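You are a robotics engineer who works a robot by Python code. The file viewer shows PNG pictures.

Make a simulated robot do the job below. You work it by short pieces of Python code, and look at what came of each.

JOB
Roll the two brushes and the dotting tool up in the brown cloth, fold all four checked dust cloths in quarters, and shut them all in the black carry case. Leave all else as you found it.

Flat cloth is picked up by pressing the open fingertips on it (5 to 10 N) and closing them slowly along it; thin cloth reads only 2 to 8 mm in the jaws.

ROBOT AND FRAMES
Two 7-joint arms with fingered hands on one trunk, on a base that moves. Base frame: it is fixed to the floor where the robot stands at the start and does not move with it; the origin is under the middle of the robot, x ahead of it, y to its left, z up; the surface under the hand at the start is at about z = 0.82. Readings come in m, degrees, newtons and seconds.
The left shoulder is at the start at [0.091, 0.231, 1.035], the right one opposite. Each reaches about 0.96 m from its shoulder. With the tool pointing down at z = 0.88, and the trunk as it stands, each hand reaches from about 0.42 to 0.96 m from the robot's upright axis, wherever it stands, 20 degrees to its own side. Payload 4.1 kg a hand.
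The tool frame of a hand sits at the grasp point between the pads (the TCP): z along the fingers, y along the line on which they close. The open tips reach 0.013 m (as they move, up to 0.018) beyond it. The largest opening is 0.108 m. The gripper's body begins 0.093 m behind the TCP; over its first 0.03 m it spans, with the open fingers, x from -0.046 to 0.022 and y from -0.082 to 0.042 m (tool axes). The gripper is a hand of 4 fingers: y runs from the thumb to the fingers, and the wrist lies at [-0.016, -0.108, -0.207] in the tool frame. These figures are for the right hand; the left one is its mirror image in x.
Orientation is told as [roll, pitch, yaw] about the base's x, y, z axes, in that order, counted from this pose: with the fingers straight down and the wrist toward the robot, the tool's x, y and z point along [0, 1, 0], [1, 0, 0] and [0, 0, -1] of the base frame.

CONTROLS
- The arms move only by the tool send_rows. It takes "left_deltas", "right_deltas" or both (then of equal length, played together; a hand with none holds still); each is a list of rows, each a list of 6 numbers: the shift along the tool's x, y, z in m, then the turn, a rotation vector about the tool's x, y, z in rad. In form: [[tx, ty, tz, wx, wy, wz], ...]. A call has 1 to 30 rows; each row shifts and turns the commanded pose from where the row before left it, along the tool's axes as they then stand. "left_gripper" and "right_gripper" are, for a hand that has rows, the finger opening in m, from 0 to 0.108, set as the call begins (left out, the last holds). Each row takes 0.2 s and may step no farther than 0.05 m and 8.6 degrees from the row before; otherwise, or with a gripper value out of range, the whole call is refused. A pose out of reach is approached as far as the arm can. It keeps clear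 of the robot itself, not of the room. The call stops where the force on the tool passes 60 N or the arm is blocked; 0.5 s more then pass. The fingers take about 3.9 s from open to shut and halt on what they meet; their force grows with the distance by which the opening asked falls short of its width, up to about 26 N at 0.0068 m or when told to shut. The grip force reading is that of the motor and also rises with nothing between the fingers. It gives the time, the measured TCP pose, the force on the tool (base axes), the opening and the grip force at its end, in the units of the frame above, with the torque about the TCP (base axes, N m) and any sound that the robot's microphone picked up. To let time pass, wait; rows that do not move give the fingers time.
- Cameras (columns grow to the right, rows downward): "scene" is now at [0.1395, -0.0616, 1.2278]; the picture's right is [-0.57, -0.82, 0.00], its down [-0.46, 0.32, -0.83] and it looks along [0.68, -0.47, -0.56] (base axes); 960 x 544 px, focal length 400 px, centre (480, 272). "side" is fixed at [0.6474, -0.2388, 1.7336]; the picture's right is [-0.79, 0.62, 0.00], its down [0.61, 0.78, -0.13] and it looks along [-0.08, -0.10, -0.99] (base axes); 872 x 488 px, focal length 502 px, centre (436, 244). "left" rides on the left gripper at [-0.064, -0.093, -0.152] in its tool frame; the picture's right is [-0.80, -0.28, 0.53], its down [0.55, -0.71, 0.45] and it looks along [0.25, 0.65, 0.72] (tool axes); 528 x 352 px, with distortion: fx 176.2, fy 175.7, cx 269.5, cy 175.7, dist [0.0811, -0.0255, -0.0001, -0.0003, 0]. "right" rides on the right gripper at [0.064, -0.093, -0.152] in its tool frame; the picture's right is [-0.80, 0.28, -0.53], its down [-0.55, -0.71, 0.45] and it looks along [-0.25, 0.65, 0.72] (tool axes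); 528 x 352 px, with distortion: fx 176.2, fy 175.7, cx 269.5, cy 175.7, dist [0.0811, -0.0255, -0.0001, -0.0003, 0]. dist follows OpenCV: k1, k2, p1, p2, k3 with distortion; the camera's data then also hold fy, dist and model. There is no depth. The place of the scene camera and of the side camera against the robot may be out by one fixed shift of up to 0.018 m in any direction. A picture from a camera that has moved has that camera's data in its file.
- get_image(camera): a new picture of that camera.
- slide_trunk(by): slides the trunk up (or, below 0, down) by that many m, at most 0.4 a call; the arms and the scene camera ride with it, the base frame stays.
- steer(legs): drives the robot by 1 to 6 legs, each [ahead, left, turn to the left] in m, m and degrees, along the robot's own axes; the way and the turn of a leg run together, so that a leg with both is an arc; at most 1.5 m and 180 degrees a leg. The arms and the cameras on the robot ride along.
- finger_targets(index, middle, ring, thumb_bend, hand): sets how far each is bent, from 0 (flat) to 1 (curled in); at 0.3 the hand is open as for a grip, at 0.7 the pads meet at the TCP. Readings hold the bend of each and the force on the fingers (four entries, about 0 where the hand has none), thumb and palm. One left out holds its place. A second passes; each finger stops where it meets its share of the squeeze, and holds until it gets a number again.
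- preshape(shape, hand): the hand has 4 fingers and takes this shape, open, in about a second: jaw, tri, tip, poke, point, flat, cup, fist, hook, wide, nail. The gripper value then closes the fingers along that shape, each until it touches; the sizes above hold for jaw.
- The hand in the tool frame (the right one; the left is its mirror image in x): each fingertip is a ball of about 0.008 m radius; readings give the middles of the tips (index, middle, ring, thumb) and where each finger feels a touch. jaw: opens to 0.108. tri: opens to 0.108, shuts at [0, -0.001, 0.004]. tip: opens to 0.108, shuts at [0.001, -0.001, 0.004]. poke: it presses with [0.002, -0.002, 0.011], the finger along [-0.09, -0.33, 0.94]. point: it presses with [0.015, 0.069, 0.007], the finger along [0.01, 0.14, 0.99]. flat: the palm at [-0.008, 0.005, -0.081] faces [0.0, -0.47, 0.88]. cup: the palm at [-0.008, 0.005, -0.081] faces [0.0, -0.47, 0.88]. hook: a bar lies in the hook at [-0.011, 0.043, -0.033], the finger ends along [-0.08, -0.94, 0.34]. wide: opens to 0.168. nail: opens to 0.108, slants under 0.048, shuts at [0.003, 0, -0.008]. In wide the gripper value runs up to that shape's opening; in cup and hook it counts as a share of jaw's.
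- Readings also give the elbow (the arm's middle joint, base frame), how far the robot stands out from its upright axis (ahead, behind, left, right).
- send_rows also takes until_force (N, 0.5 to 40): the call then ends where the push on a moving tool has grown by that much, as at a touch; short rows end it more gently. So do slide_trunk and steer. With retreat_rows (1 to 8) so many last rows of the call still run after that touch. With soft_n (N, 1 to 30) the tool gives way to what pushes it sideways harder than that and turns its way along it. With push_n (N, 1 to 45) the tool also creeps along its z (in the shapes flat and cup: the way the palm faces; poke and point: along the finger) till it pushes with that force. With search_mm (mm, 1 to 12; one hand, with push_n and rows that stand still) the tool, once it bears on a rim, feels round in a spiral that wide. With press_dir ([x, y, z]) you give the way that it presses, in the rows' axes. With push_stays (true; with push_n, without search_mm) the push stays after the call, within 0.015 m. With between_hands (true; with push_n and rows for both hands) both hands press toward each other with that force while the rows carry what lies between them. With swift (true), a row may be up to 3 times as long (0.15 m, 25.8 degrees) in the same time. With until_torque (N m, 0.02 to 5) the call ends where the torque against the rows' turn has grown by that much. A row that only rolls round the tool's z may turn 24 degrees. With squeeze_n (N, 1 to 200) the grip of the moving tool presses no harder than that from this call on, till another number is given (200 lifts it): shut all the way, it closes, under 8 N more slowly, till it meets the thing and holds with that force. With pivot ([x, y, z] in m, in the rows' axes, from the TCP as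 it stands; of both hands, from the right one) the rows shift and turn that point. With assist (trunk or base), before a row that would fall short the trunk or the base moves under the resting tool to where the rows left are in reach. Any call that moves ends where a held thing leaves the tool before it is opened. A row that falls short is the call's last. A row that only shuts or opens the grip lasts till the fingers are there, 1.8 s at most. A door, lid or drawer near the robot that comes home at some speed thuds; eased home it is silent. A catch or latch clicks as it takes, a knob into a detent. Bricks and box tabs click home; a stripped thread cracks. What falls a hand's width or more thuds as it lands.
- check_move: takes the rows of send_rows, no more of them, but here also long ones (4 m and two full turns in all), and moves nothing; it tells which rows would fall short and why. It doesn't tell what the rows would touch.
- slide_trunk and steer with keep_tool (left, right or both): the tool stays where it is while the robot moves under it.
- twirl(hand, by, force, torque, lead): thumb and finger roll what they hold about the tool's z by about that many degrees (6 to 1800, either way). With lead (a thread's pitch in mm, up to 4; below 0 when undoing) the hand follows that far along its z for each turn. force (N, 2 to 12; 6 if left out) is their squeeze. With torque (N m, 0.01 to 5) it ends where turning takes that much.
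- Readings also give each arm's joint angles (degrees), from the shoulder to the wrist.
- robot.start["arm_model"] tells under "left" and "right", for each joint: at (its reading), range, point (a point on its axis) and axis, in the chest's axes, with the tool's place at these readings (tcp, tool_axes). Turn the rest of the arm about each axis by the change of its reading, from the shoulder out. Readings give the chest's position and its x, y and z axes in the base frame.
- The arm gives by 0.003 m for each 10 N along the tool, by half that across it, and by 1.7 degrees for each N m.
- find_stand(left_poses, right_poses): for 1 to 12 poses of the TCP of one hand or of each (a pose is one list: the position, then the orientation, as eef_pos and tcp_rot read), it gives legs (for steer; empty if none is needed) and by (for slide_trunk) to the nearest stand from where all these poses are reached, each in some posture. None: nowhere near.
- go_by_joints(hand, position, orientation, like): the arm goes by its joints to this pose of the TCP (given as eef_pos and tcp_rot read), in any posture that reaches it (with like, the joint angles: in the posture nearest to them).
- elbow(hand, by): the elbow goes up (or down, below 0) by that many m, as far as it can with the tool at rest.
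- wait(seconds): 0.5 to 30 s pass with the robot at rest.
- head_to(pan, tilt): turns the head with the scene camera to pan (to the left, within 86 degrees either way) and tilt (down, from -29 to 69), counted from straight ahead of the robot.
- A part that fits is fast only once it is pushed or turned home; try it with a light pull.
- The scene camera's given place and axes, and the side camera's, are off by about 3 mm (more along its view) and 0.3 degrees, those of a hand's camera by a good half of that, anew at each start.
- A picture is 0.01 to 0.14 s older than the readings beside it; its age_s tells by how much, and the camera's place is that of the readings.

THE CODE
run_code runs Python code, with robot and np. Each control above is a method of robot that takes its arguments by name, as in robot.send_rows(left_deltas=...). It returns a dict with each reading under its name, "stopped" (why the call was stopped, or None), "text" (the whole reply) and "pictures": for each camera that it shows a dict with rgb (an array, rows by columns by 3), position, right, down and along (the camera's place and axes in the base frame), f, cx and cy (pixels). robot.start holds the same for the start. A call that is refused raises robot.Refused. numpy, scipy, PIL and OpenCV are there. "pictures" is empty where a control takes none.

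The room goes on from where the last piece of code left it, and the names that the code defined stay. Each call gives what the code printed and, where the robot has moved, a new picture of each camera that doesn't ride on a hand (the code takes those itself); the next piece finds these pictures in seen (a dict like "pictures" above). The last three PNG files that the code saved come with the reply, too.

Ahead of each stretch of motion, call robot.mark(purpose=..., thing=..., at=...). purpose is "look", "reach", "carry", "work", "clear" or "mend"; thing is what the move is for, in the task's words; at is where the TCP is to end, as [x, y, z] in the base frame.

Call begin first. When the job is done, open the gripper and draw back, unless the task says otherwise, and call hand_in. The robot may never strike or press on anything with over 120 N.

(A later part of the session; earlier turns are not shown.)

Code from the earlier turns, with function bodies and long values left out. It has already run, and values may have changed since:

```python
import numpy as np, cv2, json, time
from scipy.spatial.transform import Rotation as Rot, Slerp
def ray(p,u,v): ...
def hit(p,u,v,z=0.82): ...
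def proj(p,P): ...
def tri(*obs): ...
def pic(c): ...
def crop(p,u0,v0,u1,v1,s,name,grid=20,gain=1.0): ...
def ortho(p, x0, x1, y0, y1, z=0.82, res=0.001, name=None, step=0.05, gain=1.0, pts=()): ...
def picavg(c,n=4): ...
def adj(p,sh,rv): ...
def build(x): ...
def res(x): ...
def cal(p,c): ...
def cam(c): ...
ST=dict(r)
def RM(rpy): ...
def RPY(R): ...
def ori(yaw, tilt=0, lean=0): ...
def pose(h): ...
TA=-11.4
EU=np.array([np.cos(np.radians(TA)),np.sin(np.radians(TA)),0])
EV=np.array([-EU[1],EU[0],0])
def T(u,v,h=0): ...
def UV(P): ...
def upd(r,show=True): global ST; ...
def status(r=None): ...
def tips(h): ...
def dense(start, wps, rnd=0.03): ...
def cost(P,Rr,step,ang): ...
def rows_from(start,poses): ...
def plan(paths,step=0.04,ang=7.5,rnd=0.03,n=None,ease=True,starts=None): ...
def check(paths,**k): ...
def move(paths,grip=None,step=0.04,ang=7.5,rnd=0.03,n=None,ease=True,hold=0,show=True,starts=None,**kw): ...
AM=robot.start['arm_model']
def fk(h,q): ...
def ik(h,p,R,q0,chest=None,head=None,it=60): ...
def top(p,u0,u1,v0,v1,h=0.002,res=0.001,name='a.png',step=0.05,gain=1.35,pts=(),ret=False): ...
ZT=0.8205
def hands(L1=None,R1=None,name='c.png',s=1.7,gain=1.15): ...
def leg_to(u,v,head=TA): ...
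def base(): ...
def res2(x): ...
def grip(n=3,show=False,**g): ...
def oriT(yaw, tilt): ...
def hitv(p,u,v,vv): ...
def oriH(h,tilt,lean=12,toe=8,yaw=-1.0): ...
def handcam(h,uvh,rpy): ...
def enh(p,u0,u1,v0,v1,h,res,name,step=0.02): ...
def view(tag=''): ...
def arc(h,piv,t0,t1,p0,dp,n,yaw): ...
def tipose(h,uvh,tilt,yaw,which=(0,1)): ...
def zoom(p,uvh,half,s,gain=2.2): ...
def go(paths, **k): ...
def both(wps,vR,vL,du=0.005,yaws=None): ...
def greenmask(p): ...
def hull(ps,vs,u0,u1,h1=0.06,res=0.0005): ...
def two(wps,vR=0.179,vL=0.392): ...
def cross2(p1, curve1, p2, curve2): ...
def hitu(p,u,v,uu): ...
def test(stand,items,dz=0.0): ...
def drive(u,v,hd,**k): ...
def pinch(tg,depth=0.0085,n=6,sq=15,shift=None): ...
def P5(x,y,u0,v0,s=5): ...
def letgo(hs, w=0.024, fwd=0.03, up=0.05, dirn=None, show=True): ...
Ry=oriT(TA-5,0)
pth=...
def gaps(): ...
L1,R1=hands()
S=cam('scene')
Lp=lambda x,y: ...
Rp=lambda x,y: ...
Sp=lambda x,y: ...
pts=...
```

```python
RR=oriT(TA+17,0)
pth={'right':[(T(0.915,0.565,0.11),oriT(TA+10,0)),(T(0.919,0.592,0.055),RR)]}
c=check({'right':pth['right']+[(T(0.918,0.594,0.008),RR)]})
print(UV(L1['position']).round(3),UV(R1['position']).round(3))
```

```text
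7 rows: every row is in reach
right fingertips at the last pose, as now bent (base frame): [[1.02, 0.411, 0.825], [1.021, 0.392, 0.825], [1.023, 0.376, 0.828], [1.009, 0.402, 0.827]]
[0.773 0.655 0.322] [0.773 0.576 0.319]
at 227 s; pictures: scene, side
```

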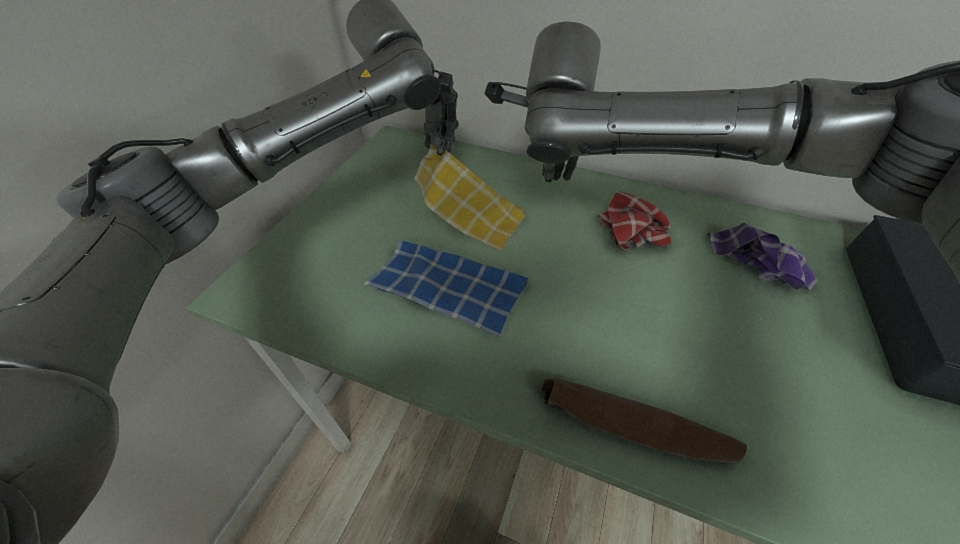

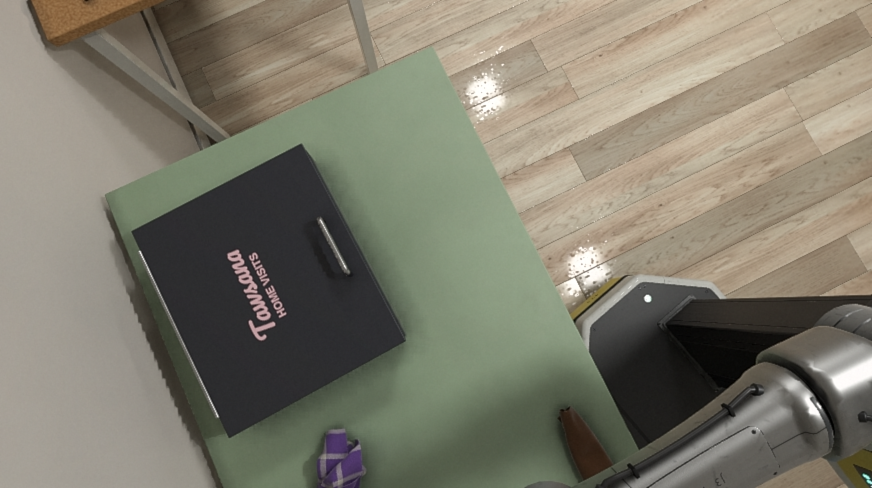

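```python
robot.mark(purpose='mend',thing='yellow checked dust cloth',at=T(0.918,0.594,0.0085).tolist())
pth={'right':[(T(0.910,0.54,0.095),oriT(TA+12,0)),(T(0.920,0.591,0.05),RR)]}
go(pth,grip={'right':0.044},step=0.022)
print(tips('right').round(4))
R0=cam('right')
if not ST.get('stopped'):
    r=pinch({'right':(0.918,0.593,RR)},n=8,depth=0.008)
L1,R1=hands()
S=cam('scene'); crop(S,405,120,605,280,4,'a.png',20,1.4)
```

```text
t 229.6 stopped: None
  l uvh [0.8634 0.7159 0.166 ] rpy [0.0, 2.0, -13.7] F [-1.5, -1.8, 0.5] w 0.0006 g 15.1 ff [0.0, 0.1, 0.1, 0.0, 0.0, 0.0]
  r uvh [0.9202 0.5909 0.0505] rpy [-0.1, 0.0, 5.7] F [-0.6, -1.1, -1.1] w 0.0431 g 0.0 ff [0.0, 0.0, 0.0, 0.1, 0.0, 0.0]
  > right joints allow a turn about the tool's z of: [40.0, -60.0]
[[0.9463 0.6077 0.0471]
 [0.9515 0.5904 0.0459]
 [0.9564 0.5732 0.0505]
 [0.8924 0.5789 0.047 ]]
t 232.2 stopped: None
  l uvh [0.8629 0.7159 0.1661] rpy [0.0, 2.0, -13.7] F [-1.0, -1.8, 0.5] w 0.0 g 15.0 ff [0.0, 0.0, 0.0, 0.0, 0.1, 0.1]
  r uvh [0.9185 0.5929 0.0129] rpy [-0.1, -0.1, 5.6] F [-2.9, 0.0, 7.6] w 0.0437 g 0.1 ff [0.0, 0.1, 0.1, 0.1, 0.0, 0.0]
  > right joints allow a turn about the tool's z of: [40.0, -40.0]
t 236.8 stopped: None
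  l uvh [0.8629 0.7156 0.1665] rpy [0.0, 2.0, -13.7] F [-0.9, -1.3, 0.2] w 0.0006 g 15.0 ff [0.0, 0.1, 0.1, 0.1, 0.0, 0.0]
  r uvh [0.9181 0.5933 0.0136] rpy [-0.1, -0.1, 5.7] F [-2.9, 0.8, 8.7] w 0.0 g 15.0 ff [0.0, 0.0, 0.0, 0.0, 0.0, 0.0]
  > right joints allow a turn about the tool's z of: [40.0, -40.0]
  gap right 0.0152
at 237 s; pictures: scene, side, c.png, a.png
```

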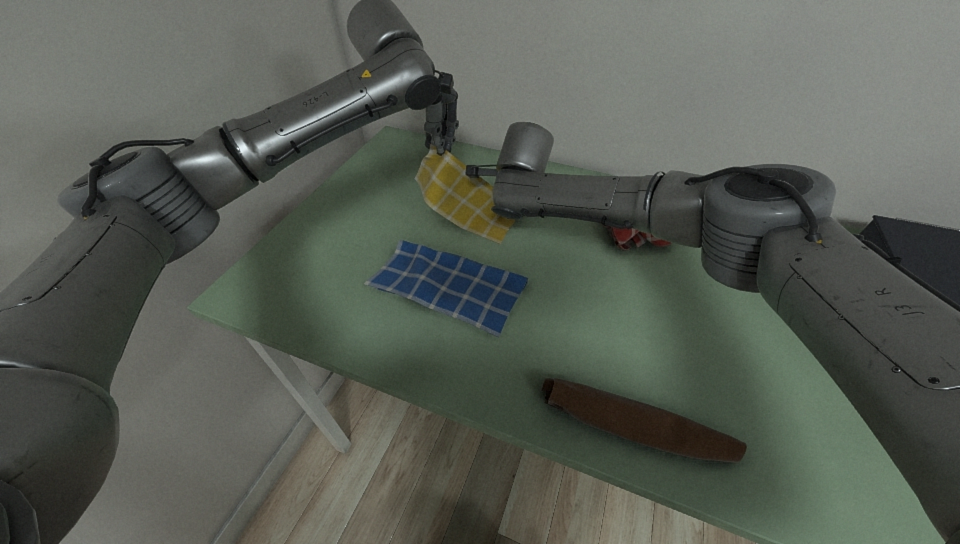

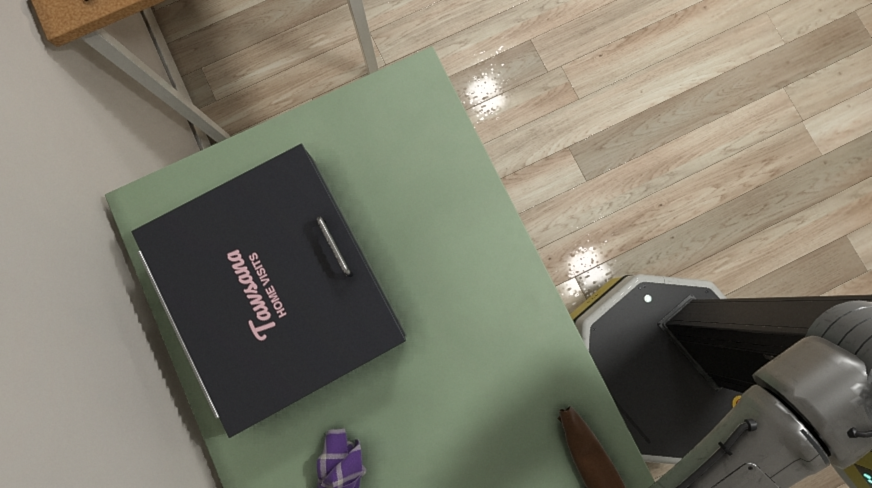

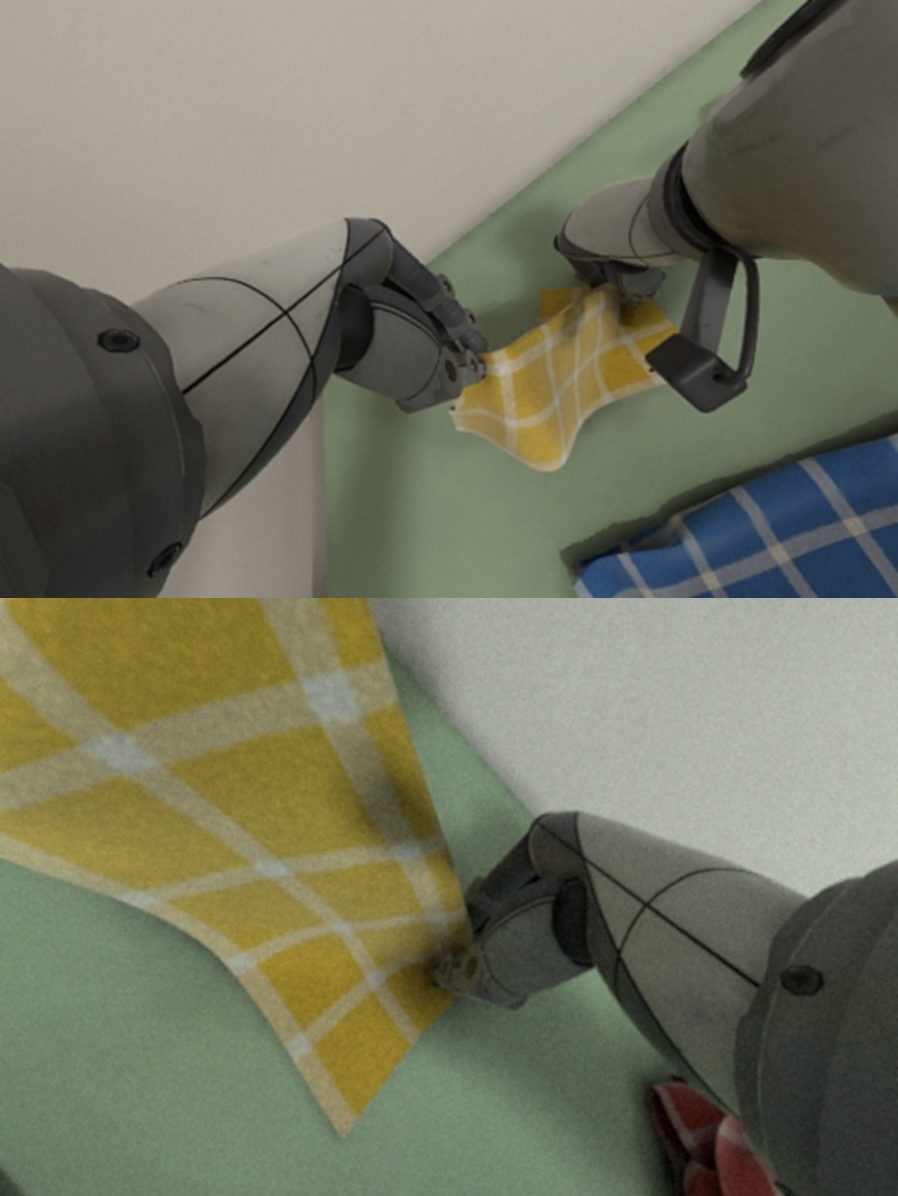

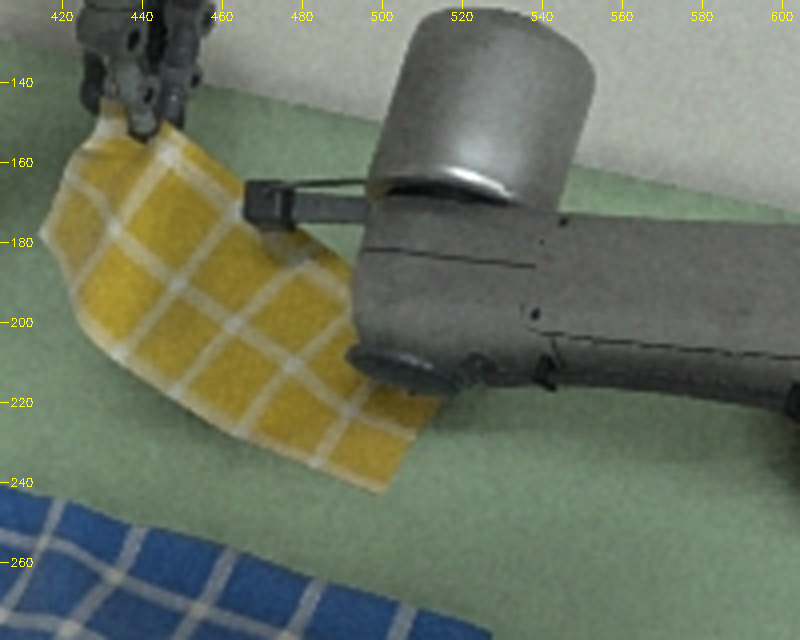

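```python
robot.mark(purpose='work',thing='yellow checked dust cloth',at=T(0.858,0.511,0.165).tolist())
go({'right':[(T(0.908,0.553,0.052),oriT(TA+12,0)),(T(0.885,0.522,0.105),oriT(TA+5,0)),(T(0.859,0.511,0.165),oriT(TA-1,2))]},step=0.022)
gaps()
L1,R1=hands()
S=cam('scene'); crop(S,405,120,605,280,4,'a.png',20,1.4)
```

```text
t 239.3 stopped: None
  l uvh [0.8637 0.7148 0.1662] rpy [-0.1, 2.0, -13.7] F [-1.1, -2.8, 0.3] w 0.0006 g 14.6 ff [0.0, 0.1, 0.1, 0.0, 0.0, 0.0]
  r uvh [0.8588 0.5105 0.1659] rpy [-0.1, 1.8, -12.5] F [0.2, 4.4, -3.7] w 0.0 g 15.0 ff [0.1, 0.0, 0.0, 0.1, 0.1, 0.1]
  > right joints allow a turn about the tool's z of: [50.0, -130.0]
gaps {'left': (0.0105, 14.6), 'right': (0.0132, 15.0)}
at 240 s; pictures: scene, side, c.png, a.png
```

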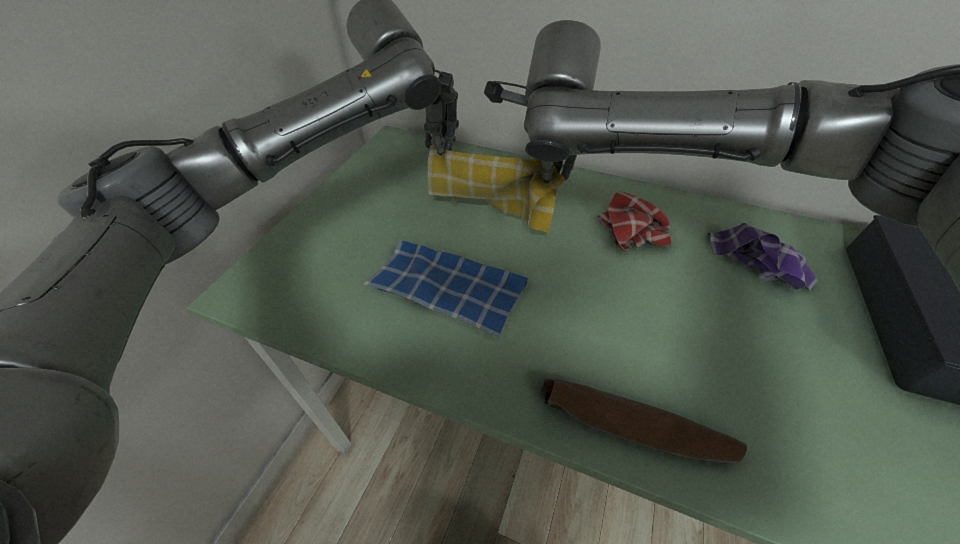

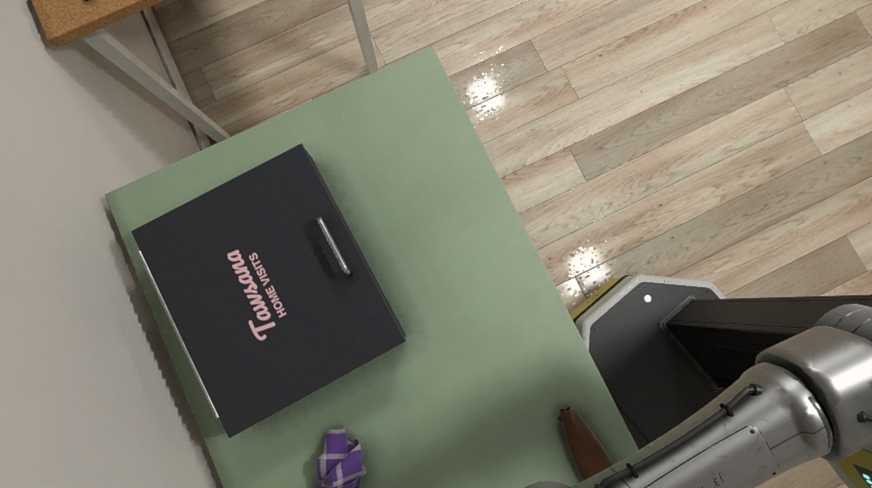

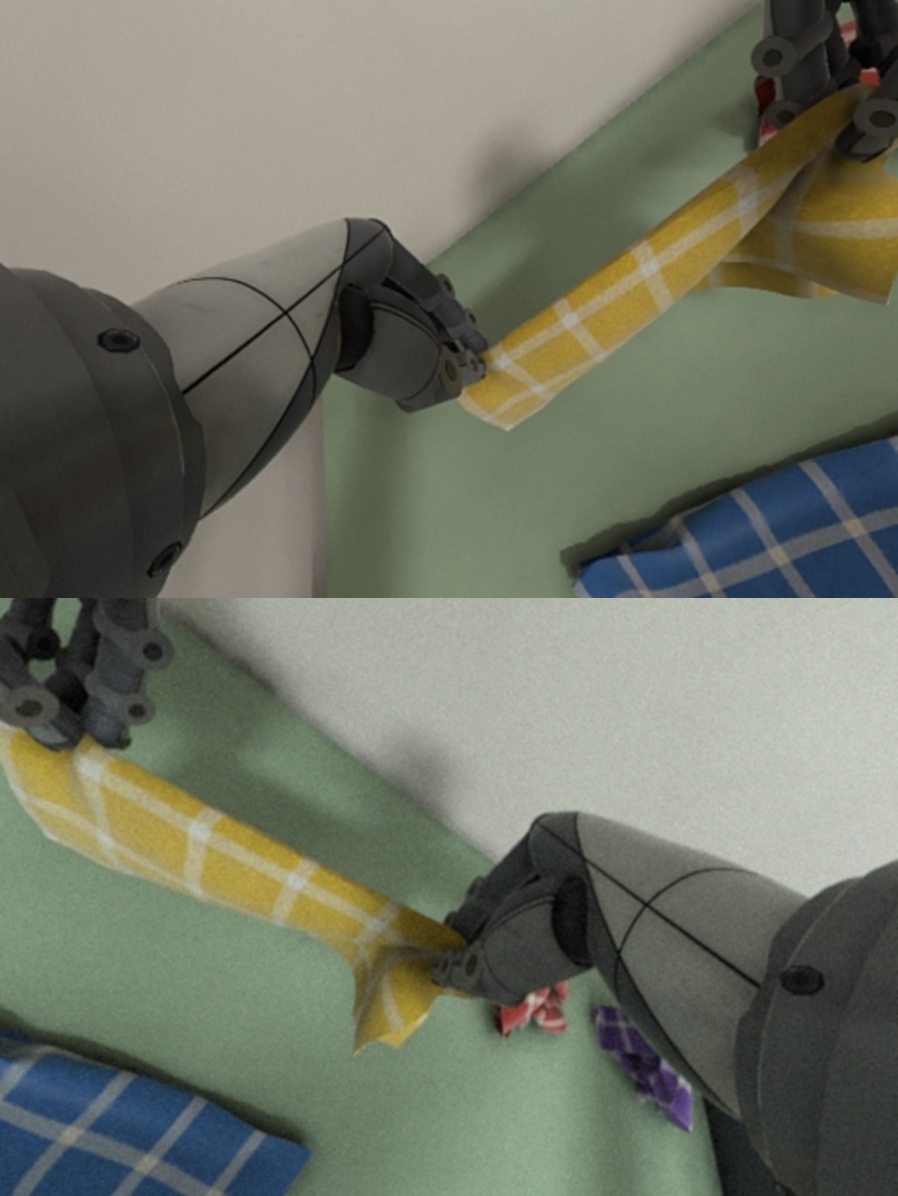

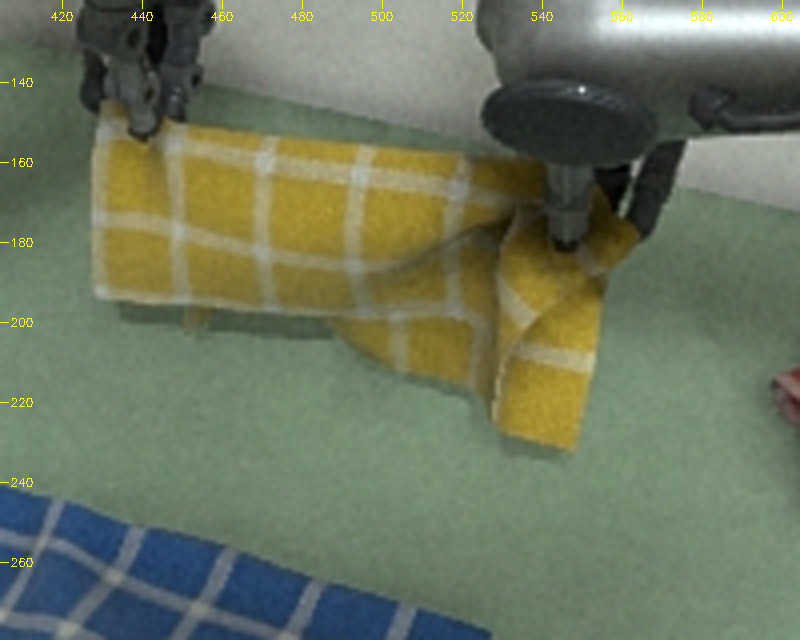

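```python
def pair(wps,span,yaw=0.,yR=None,yL=None):
    # wps: (u,v,h,tilt) of the middle between the hands; the hands stand side by side
    o={'left':[],'right':[]}; a=np.radians(yaw); n=np.array([-np.sin(a),np.cos(a)])
    for u,v,h,t in wps:
        for k,s,y in (('left',1,yL),('right',-1,yR)):
            Q=Rot.from_rotvec(np.radians(t)*(n[0]*EU+n[1]*EV)).as_matrix()
            o[k].append((T(u+s*n[0]*span/2,v+s*n[1]*span/2,h),Q@ori(TA+yaw+(y or 0))))
    return o
wps=[(0.79,0.51,0.175,3),(0.665,0.345,0.165,6),(0.63,0.315,0.135,10),(0.64,0.315,0.105,16),(0.685,0.315,0.066,27),(0.735,0.315,0.036,38),(0.785,0.315,0.021,40)]
pth=pair(wps,0.205)
c=check(pth)
if 'every row' in c['text']:
    robot.mark(purpose='work',thing='yellow checked dust cloth',at=T(0.785,0.315,0.021).tolist())
    go({h:p[:3] for h,p in pth.items()},step=0.028,ang=4,show=False)
    go({h:p[3:] for h,p in pth.items()},step=0.018,ang=4)
    gaps()
    L1,R1=hands()
    S=cam('scene'); crop(S,490,200,730,400,4,'a.png',20,1.3)
    top(L1,0.55,0.95,0.11,0.51,0.003,0.0005,'b.png',0.05)
```

```text
16 rows: right hand would fall short: row 9, 10 (row 9: joint 4, 6 at its end (1 is at the shoulder); short by 0.036 m and 1.0 degrees; another posture of the arm reaches the last pose; with assist the robot looks for a place from which the rows are in reach)
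left fingertips at the last pose, as now bent (base frame): [[0.855, 0.245, 0.833], [0.858, 0.262, 0.834], [0.861, 0.281, 0.839], [0.849, 0.253, 0.842]]
right fingertips at the last pose, as now bent (base frame): [[0.813, 0.06, 0.835], [0.809, 0.044, 0.835], [0.806, 0.027, 0.841], [0.802, 0.056, 0.844]]
at 240 s; pictures: scene, side
```

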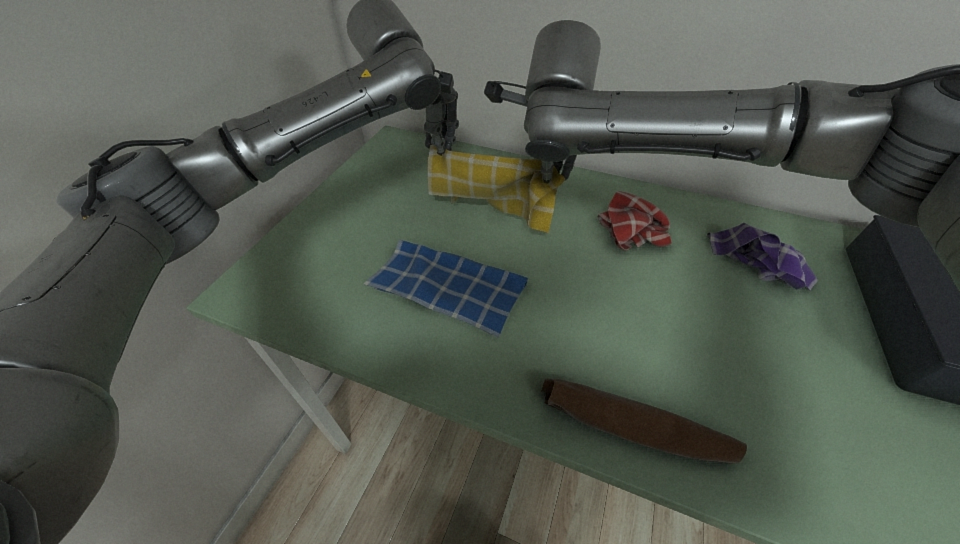

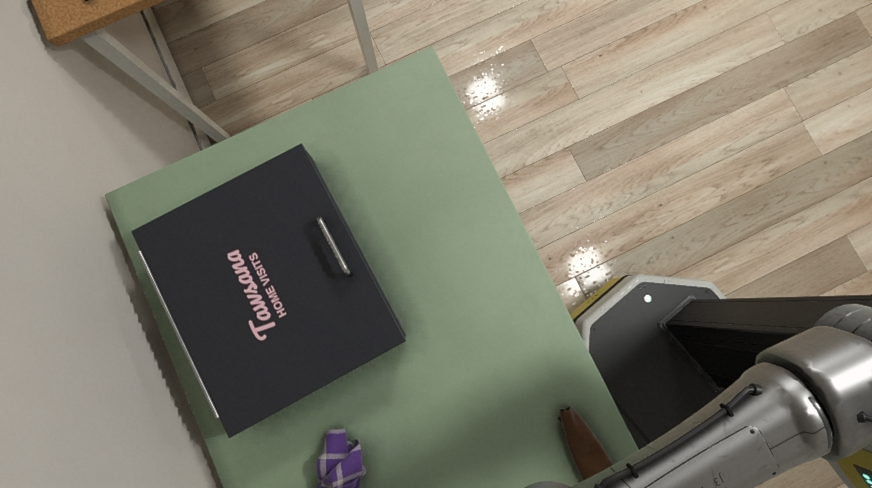

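```python
wps=[(0.79,0.51,0.175,8),(0.69,0.35,0.165,18),(0.655,0.322,0.135,24),(0.665,0.322,0.105,27),(0.708,0.322,0.066,33),(0.757,0.322,0.036,39),(0.805,0.322,0.021,40)]
pth=pair(wps,0.205)
c=check(pth)
if 'every row' in c['text']:
    robot.mark(purpose='work',thing='yellow checked dust cloth',at=T(0.805,0.322,0.021).tolist())
    go(pth,step=0.022,ang=4)
    gaps()
    L1,R1=hands()
    S=cam('scene'); crop(S,490,200,730,400,4,'a.png',20,1.3)
    top(L1,0.55,0.95,0.11,0.51,0.003,0.0005,'b.png',0.05)
```

```text
15 rows: every row is in reach
left fingertips at the last pose, as now bent (base frame): [[0.877, 0.248, 0.833], [0.879, 0.266, 0.834], [0.882, 0.284, 0.84], [0.87, 0.256, 0.843]]
right fingertips at the last pose, as now bent (base frame): [[0.834, 0.063, 0.835], [0.83, 0.046, 0.835], [0.828, 0.03, 0.841], [0.823, 0.059, 0.844]]
t 246.7 stopped: None
  l uvh [0.8049 0.4251 0.0214] rpy [0.1, 40.0, -11.2] F [-2.3, -4.2, -4.0] w 0.0 g 15.4 ff [0.0, 0.1, 0.0, 0.0, 0.1, 0.0]
  r uvh [0.8051 0.2194 0.0218] rpy [0.2, 40.0, -11.1] F [-1.5, 4.4, -1.9] w 0.0 g 15.0 ff [0.0, 0.0, 0.1, 0.1, 0.1, 0.0]
  > left joints allow a turn about the tool's z of: [40.0, -20.0]
  > right joints allow a turn about the tool's z of: [40.0, -100.0]
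gaps {'left': (0.0121, 15.4), 'right': (0.0142, 15.0)}
at 247 s; pictures: scene, side, c.png, a.png, b.png
```

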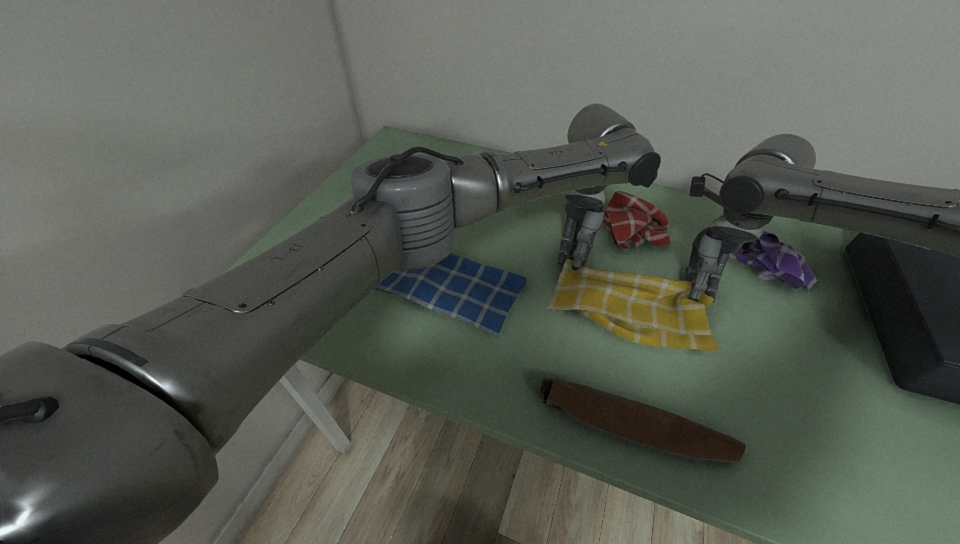

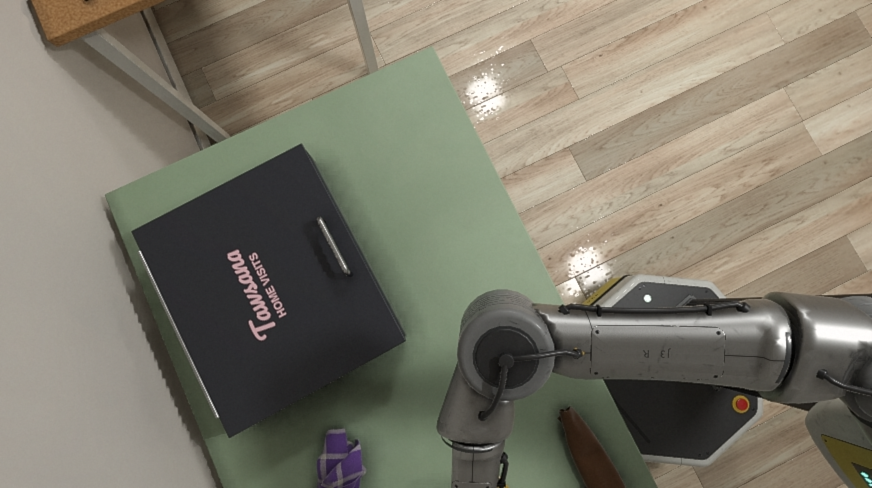

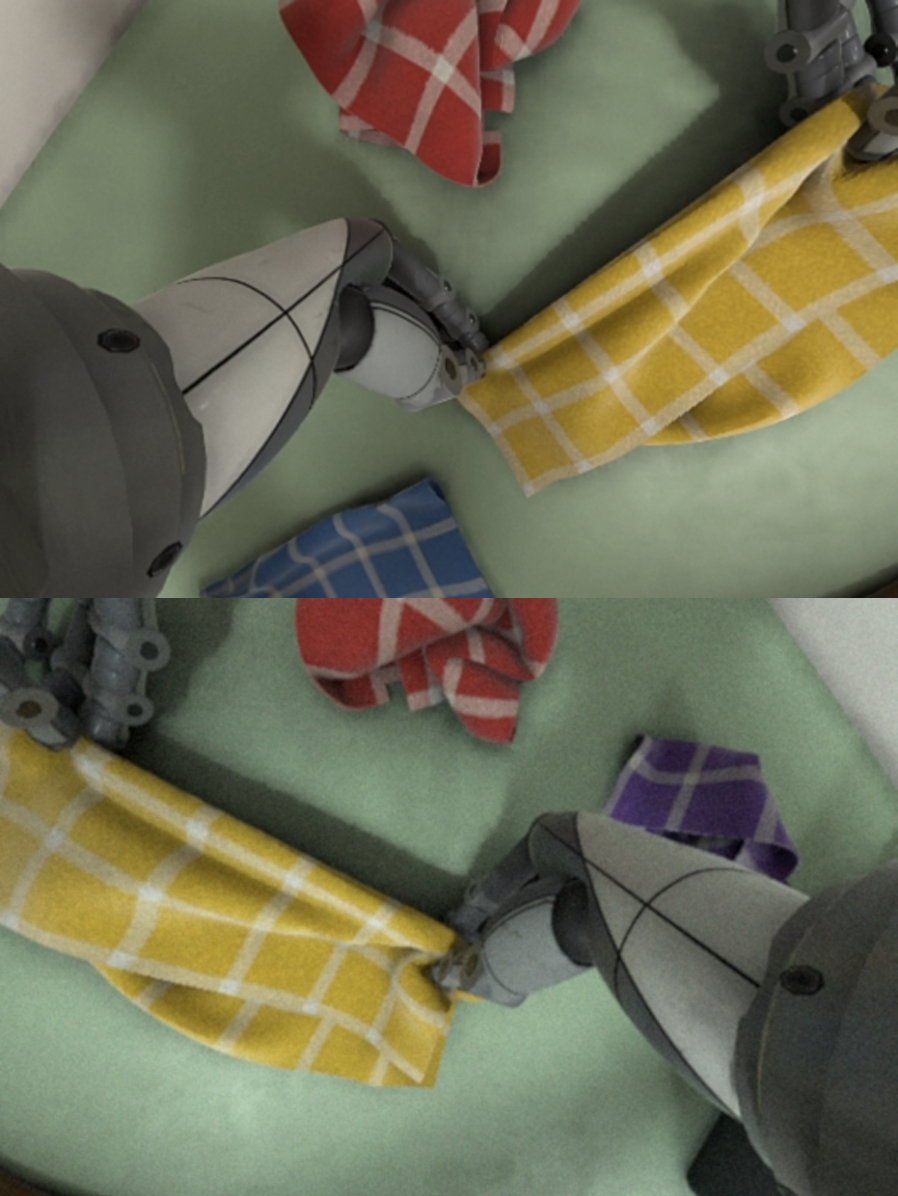

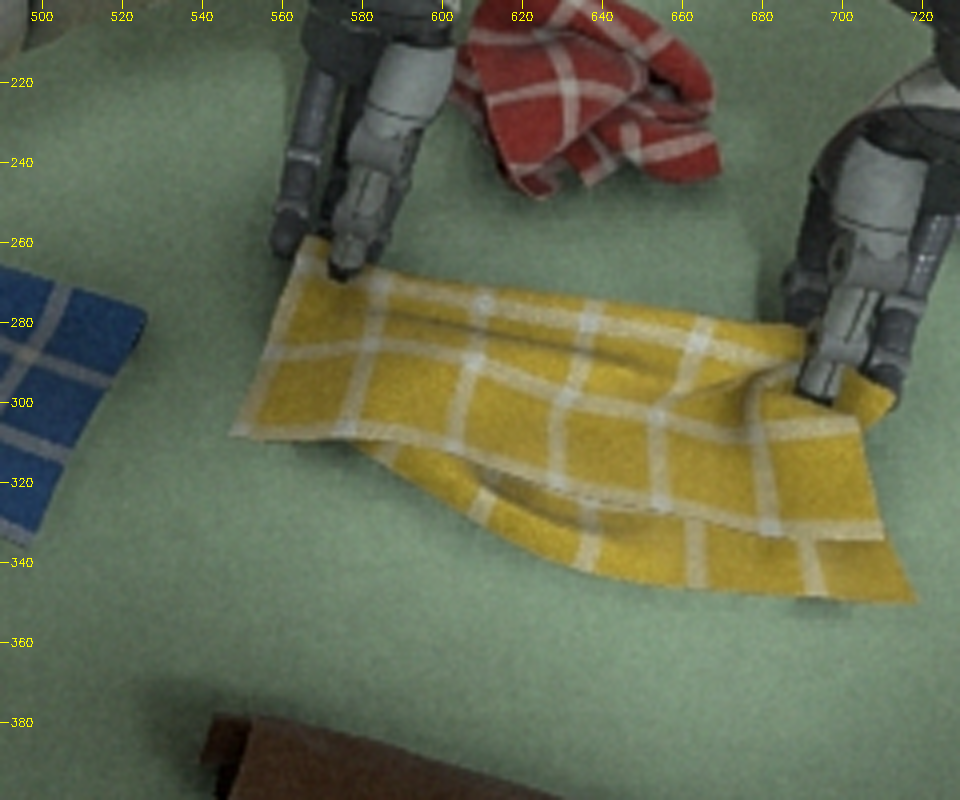

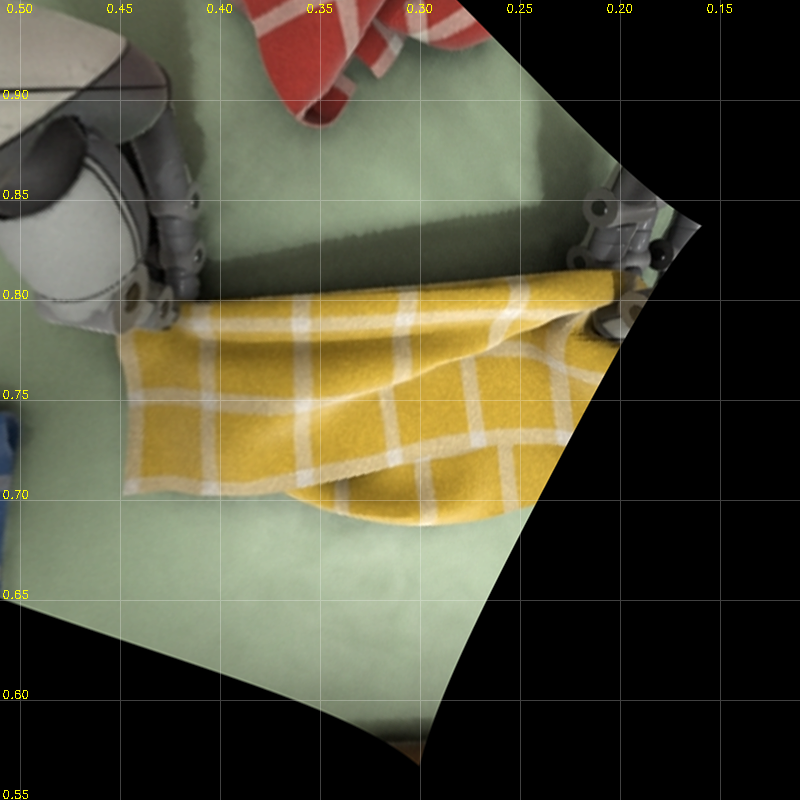

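```python
robot.mark(purpose='clear',thing='yellow checked dust cloth',at=T(0.83,0.322,0.09).tolist())
letgo(('left','right'),w=0.03,fwd=0.035,up=0.075)
L1,R1=hands()
S=cam('scene'); crop(S,510,220,750,400,4,'a.png',20,1.3)
top(L1,0.55,0.95,0.11,0.51,0.003,0.0005,'b.png',0.05)
```

```text
t 250.8 stopped: None
  l uvh [0.8287 0.4258 0.105 ] rpy [0.2, 40.0, -11.2] F [-1.6, -2.3, -1.7] w 0.0322 g 0.1 ff [0.1, 0.1, 0.1, 0.0, 0.0, 0.0]
  r uvh [0.8302 0.2195 0.1052] rpy [0.2, 40.0, -11.1] F [-1.3, 2.5, -3.1] w 0.0322 g 0.1 ff [0.0, 0.0, 0.0, 0.1, 0.0, 0.1]
  > left joints allow a turn about the tool's z of: [30.0, -10.0]
  > right joints allow a turn about the tool's z of: [40.0, -100.0]
at 251 s; pictures: scene, side, c.png, a.png, b.png
```

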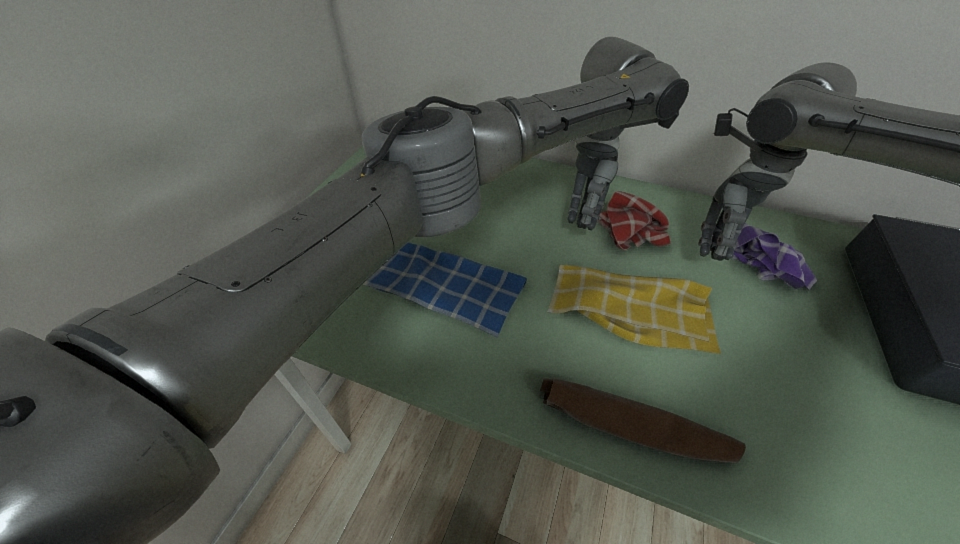

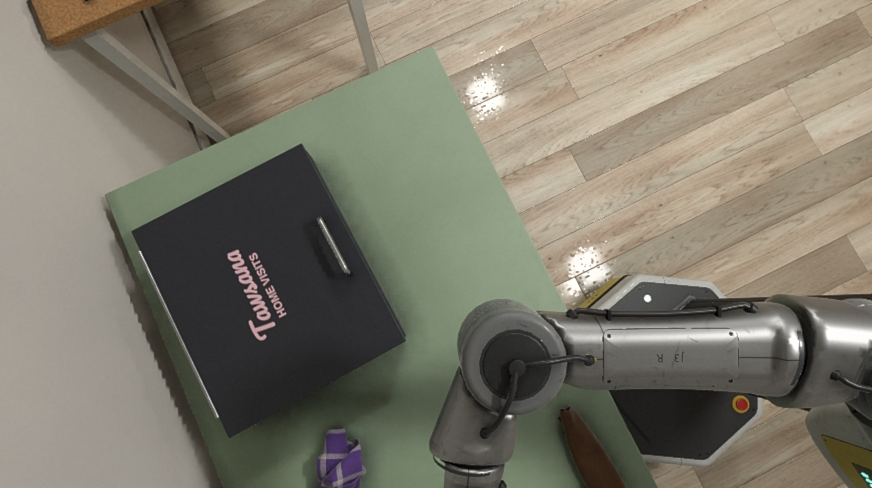

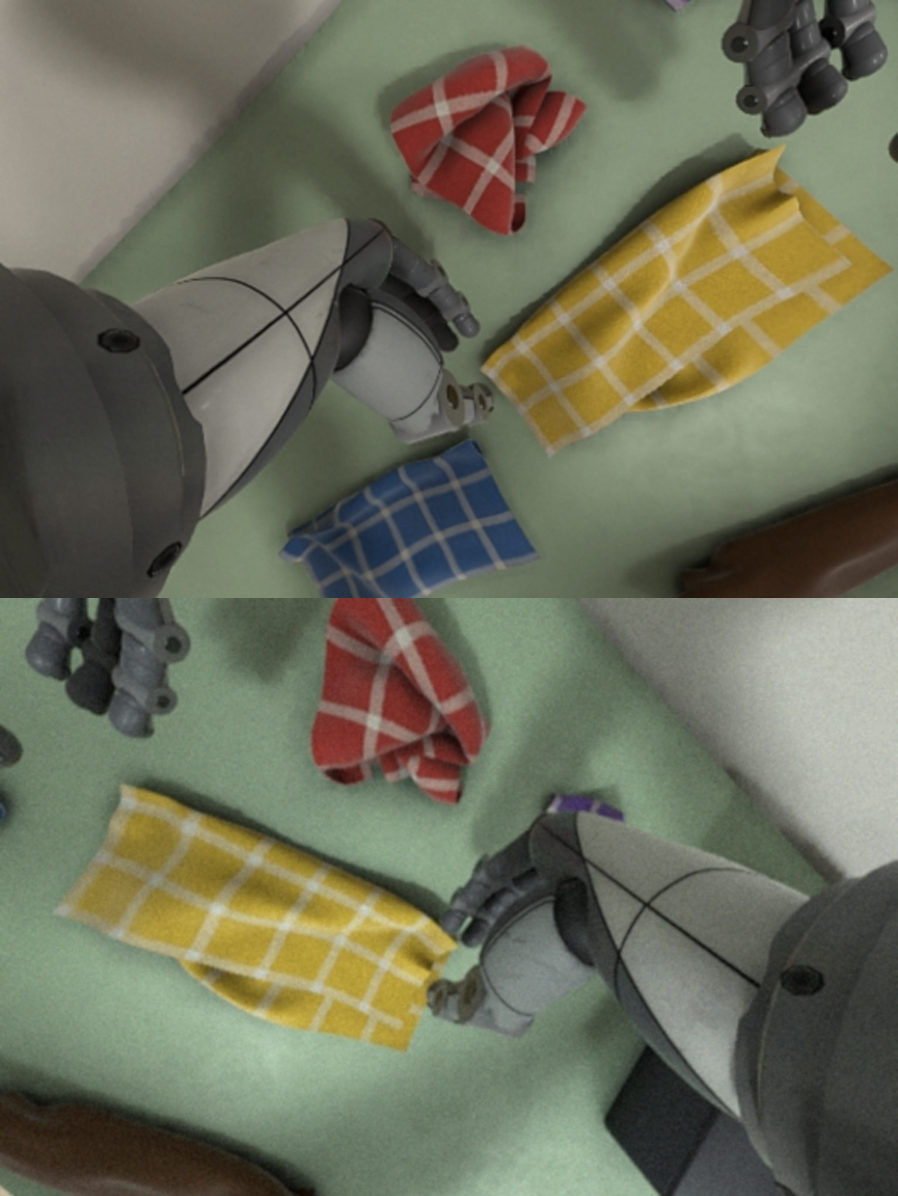

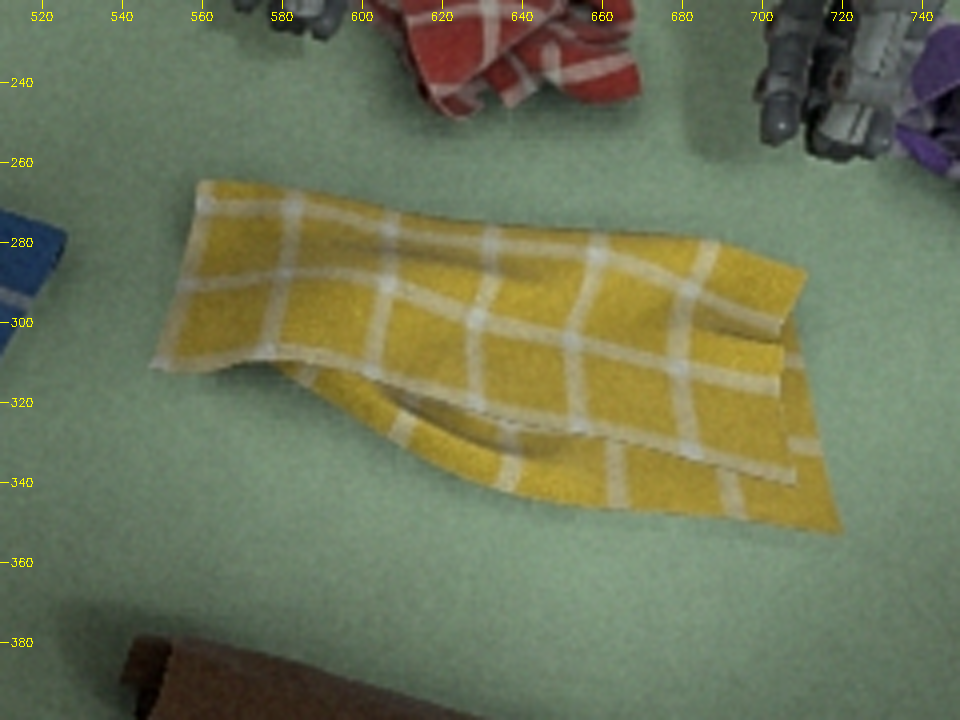

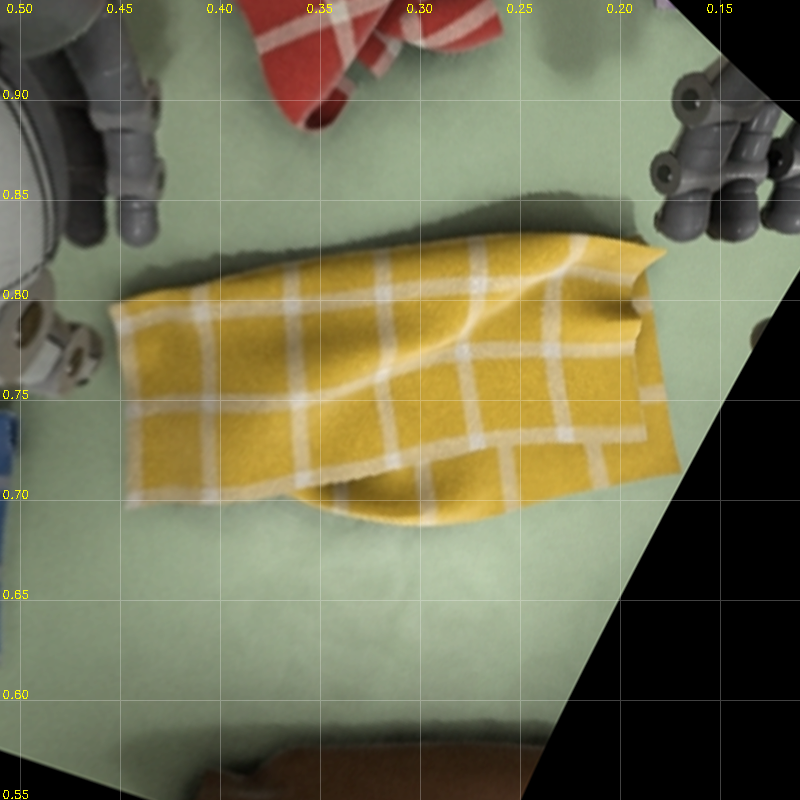

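```python
print(ST['trunk travel left (down, up)'], ST['left_joint angles'], ST['right_joint angles'], AM['right']['range'])
top(S,0.55,0.85,0.47,0.82,0.003,0.0004,'a.png',0.02)
for near,far in (('left','right'),('right','left')):
    yw={'left':-90,'right':90}
    def P(v,h,sp=0.09): return {near:(T(0.652,v,h),ori(TA+yw[near])),far:(T(0.652+sp,v,h),ori(TA+yw[far]))}
    mid={'left':(T(0.72,0.66,0.13),ori(TA-50,10)),'right':(T(0.74,0.42,0.13),ori(TA+50,10))}
    mid2={h:(P(0.745,0.1)[h][0]+(EV*0.02 if h=='left' else -EV*0.1),P(0.745,0.1)[h][1]) for h in mid}
    seq=[mid,mid2,P(0.745,0.05),P(0.745,0.01),P(0.70,0.10),P(0.62,0.11),P(0.535,0.02)]
    pth={h:[s[h] for s in seq] for h in mid}
    print(near,'near'); c=check(pth)
```

```text
[-0.695, 0.245] [86.5, 2.8, -64.6, 41.0, 79.6, -92.7, 40.0] [75.5, 60.9, -76.6, 91.5, 94.0, -82.4, 58.3] [[-66.0, 170.0], [-23.0, 147.0], [-147.0, 147.0], [2.0, 144.0], [-164.0, 164.0], [-115.0, 115.0], [-172.0, 172.0]]
left near
25 rows: every row is in reach
left fingertips at the last pose, as now bent (base frame): [[0.733, 0.374, 0.837], [0.751, 0.37, 0.837], [0.768, 0.367, 0.84], [0.751, 0.418, 0.837]]
right fingertips at the last pose, as now bent (base frame): [[0.831, 0.401, 0.836], [0.848, 0.398, 0.836], [0.865, 0.394, 0.84], [0.83, 0.353, 0.837]]
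right near
26 rows: every row is in reach
left fingertips at the last pose, as now bent (base frame): [[0.821, 0.356, 0.837], [0.839, 0.352, 0.837], [0.856, 0.348, 0.84], [0.839, 0.4, 0.838]]
right fingertips at the last pose, as now bent (base frame): [[0.743, 0.419, 0.836], [0.76, 0.416, 0.836], [0.777, 0.412, 0.84], [0.742, 0.372, 0.837]]
at 251 s; pictures: scene, side, a.png
```

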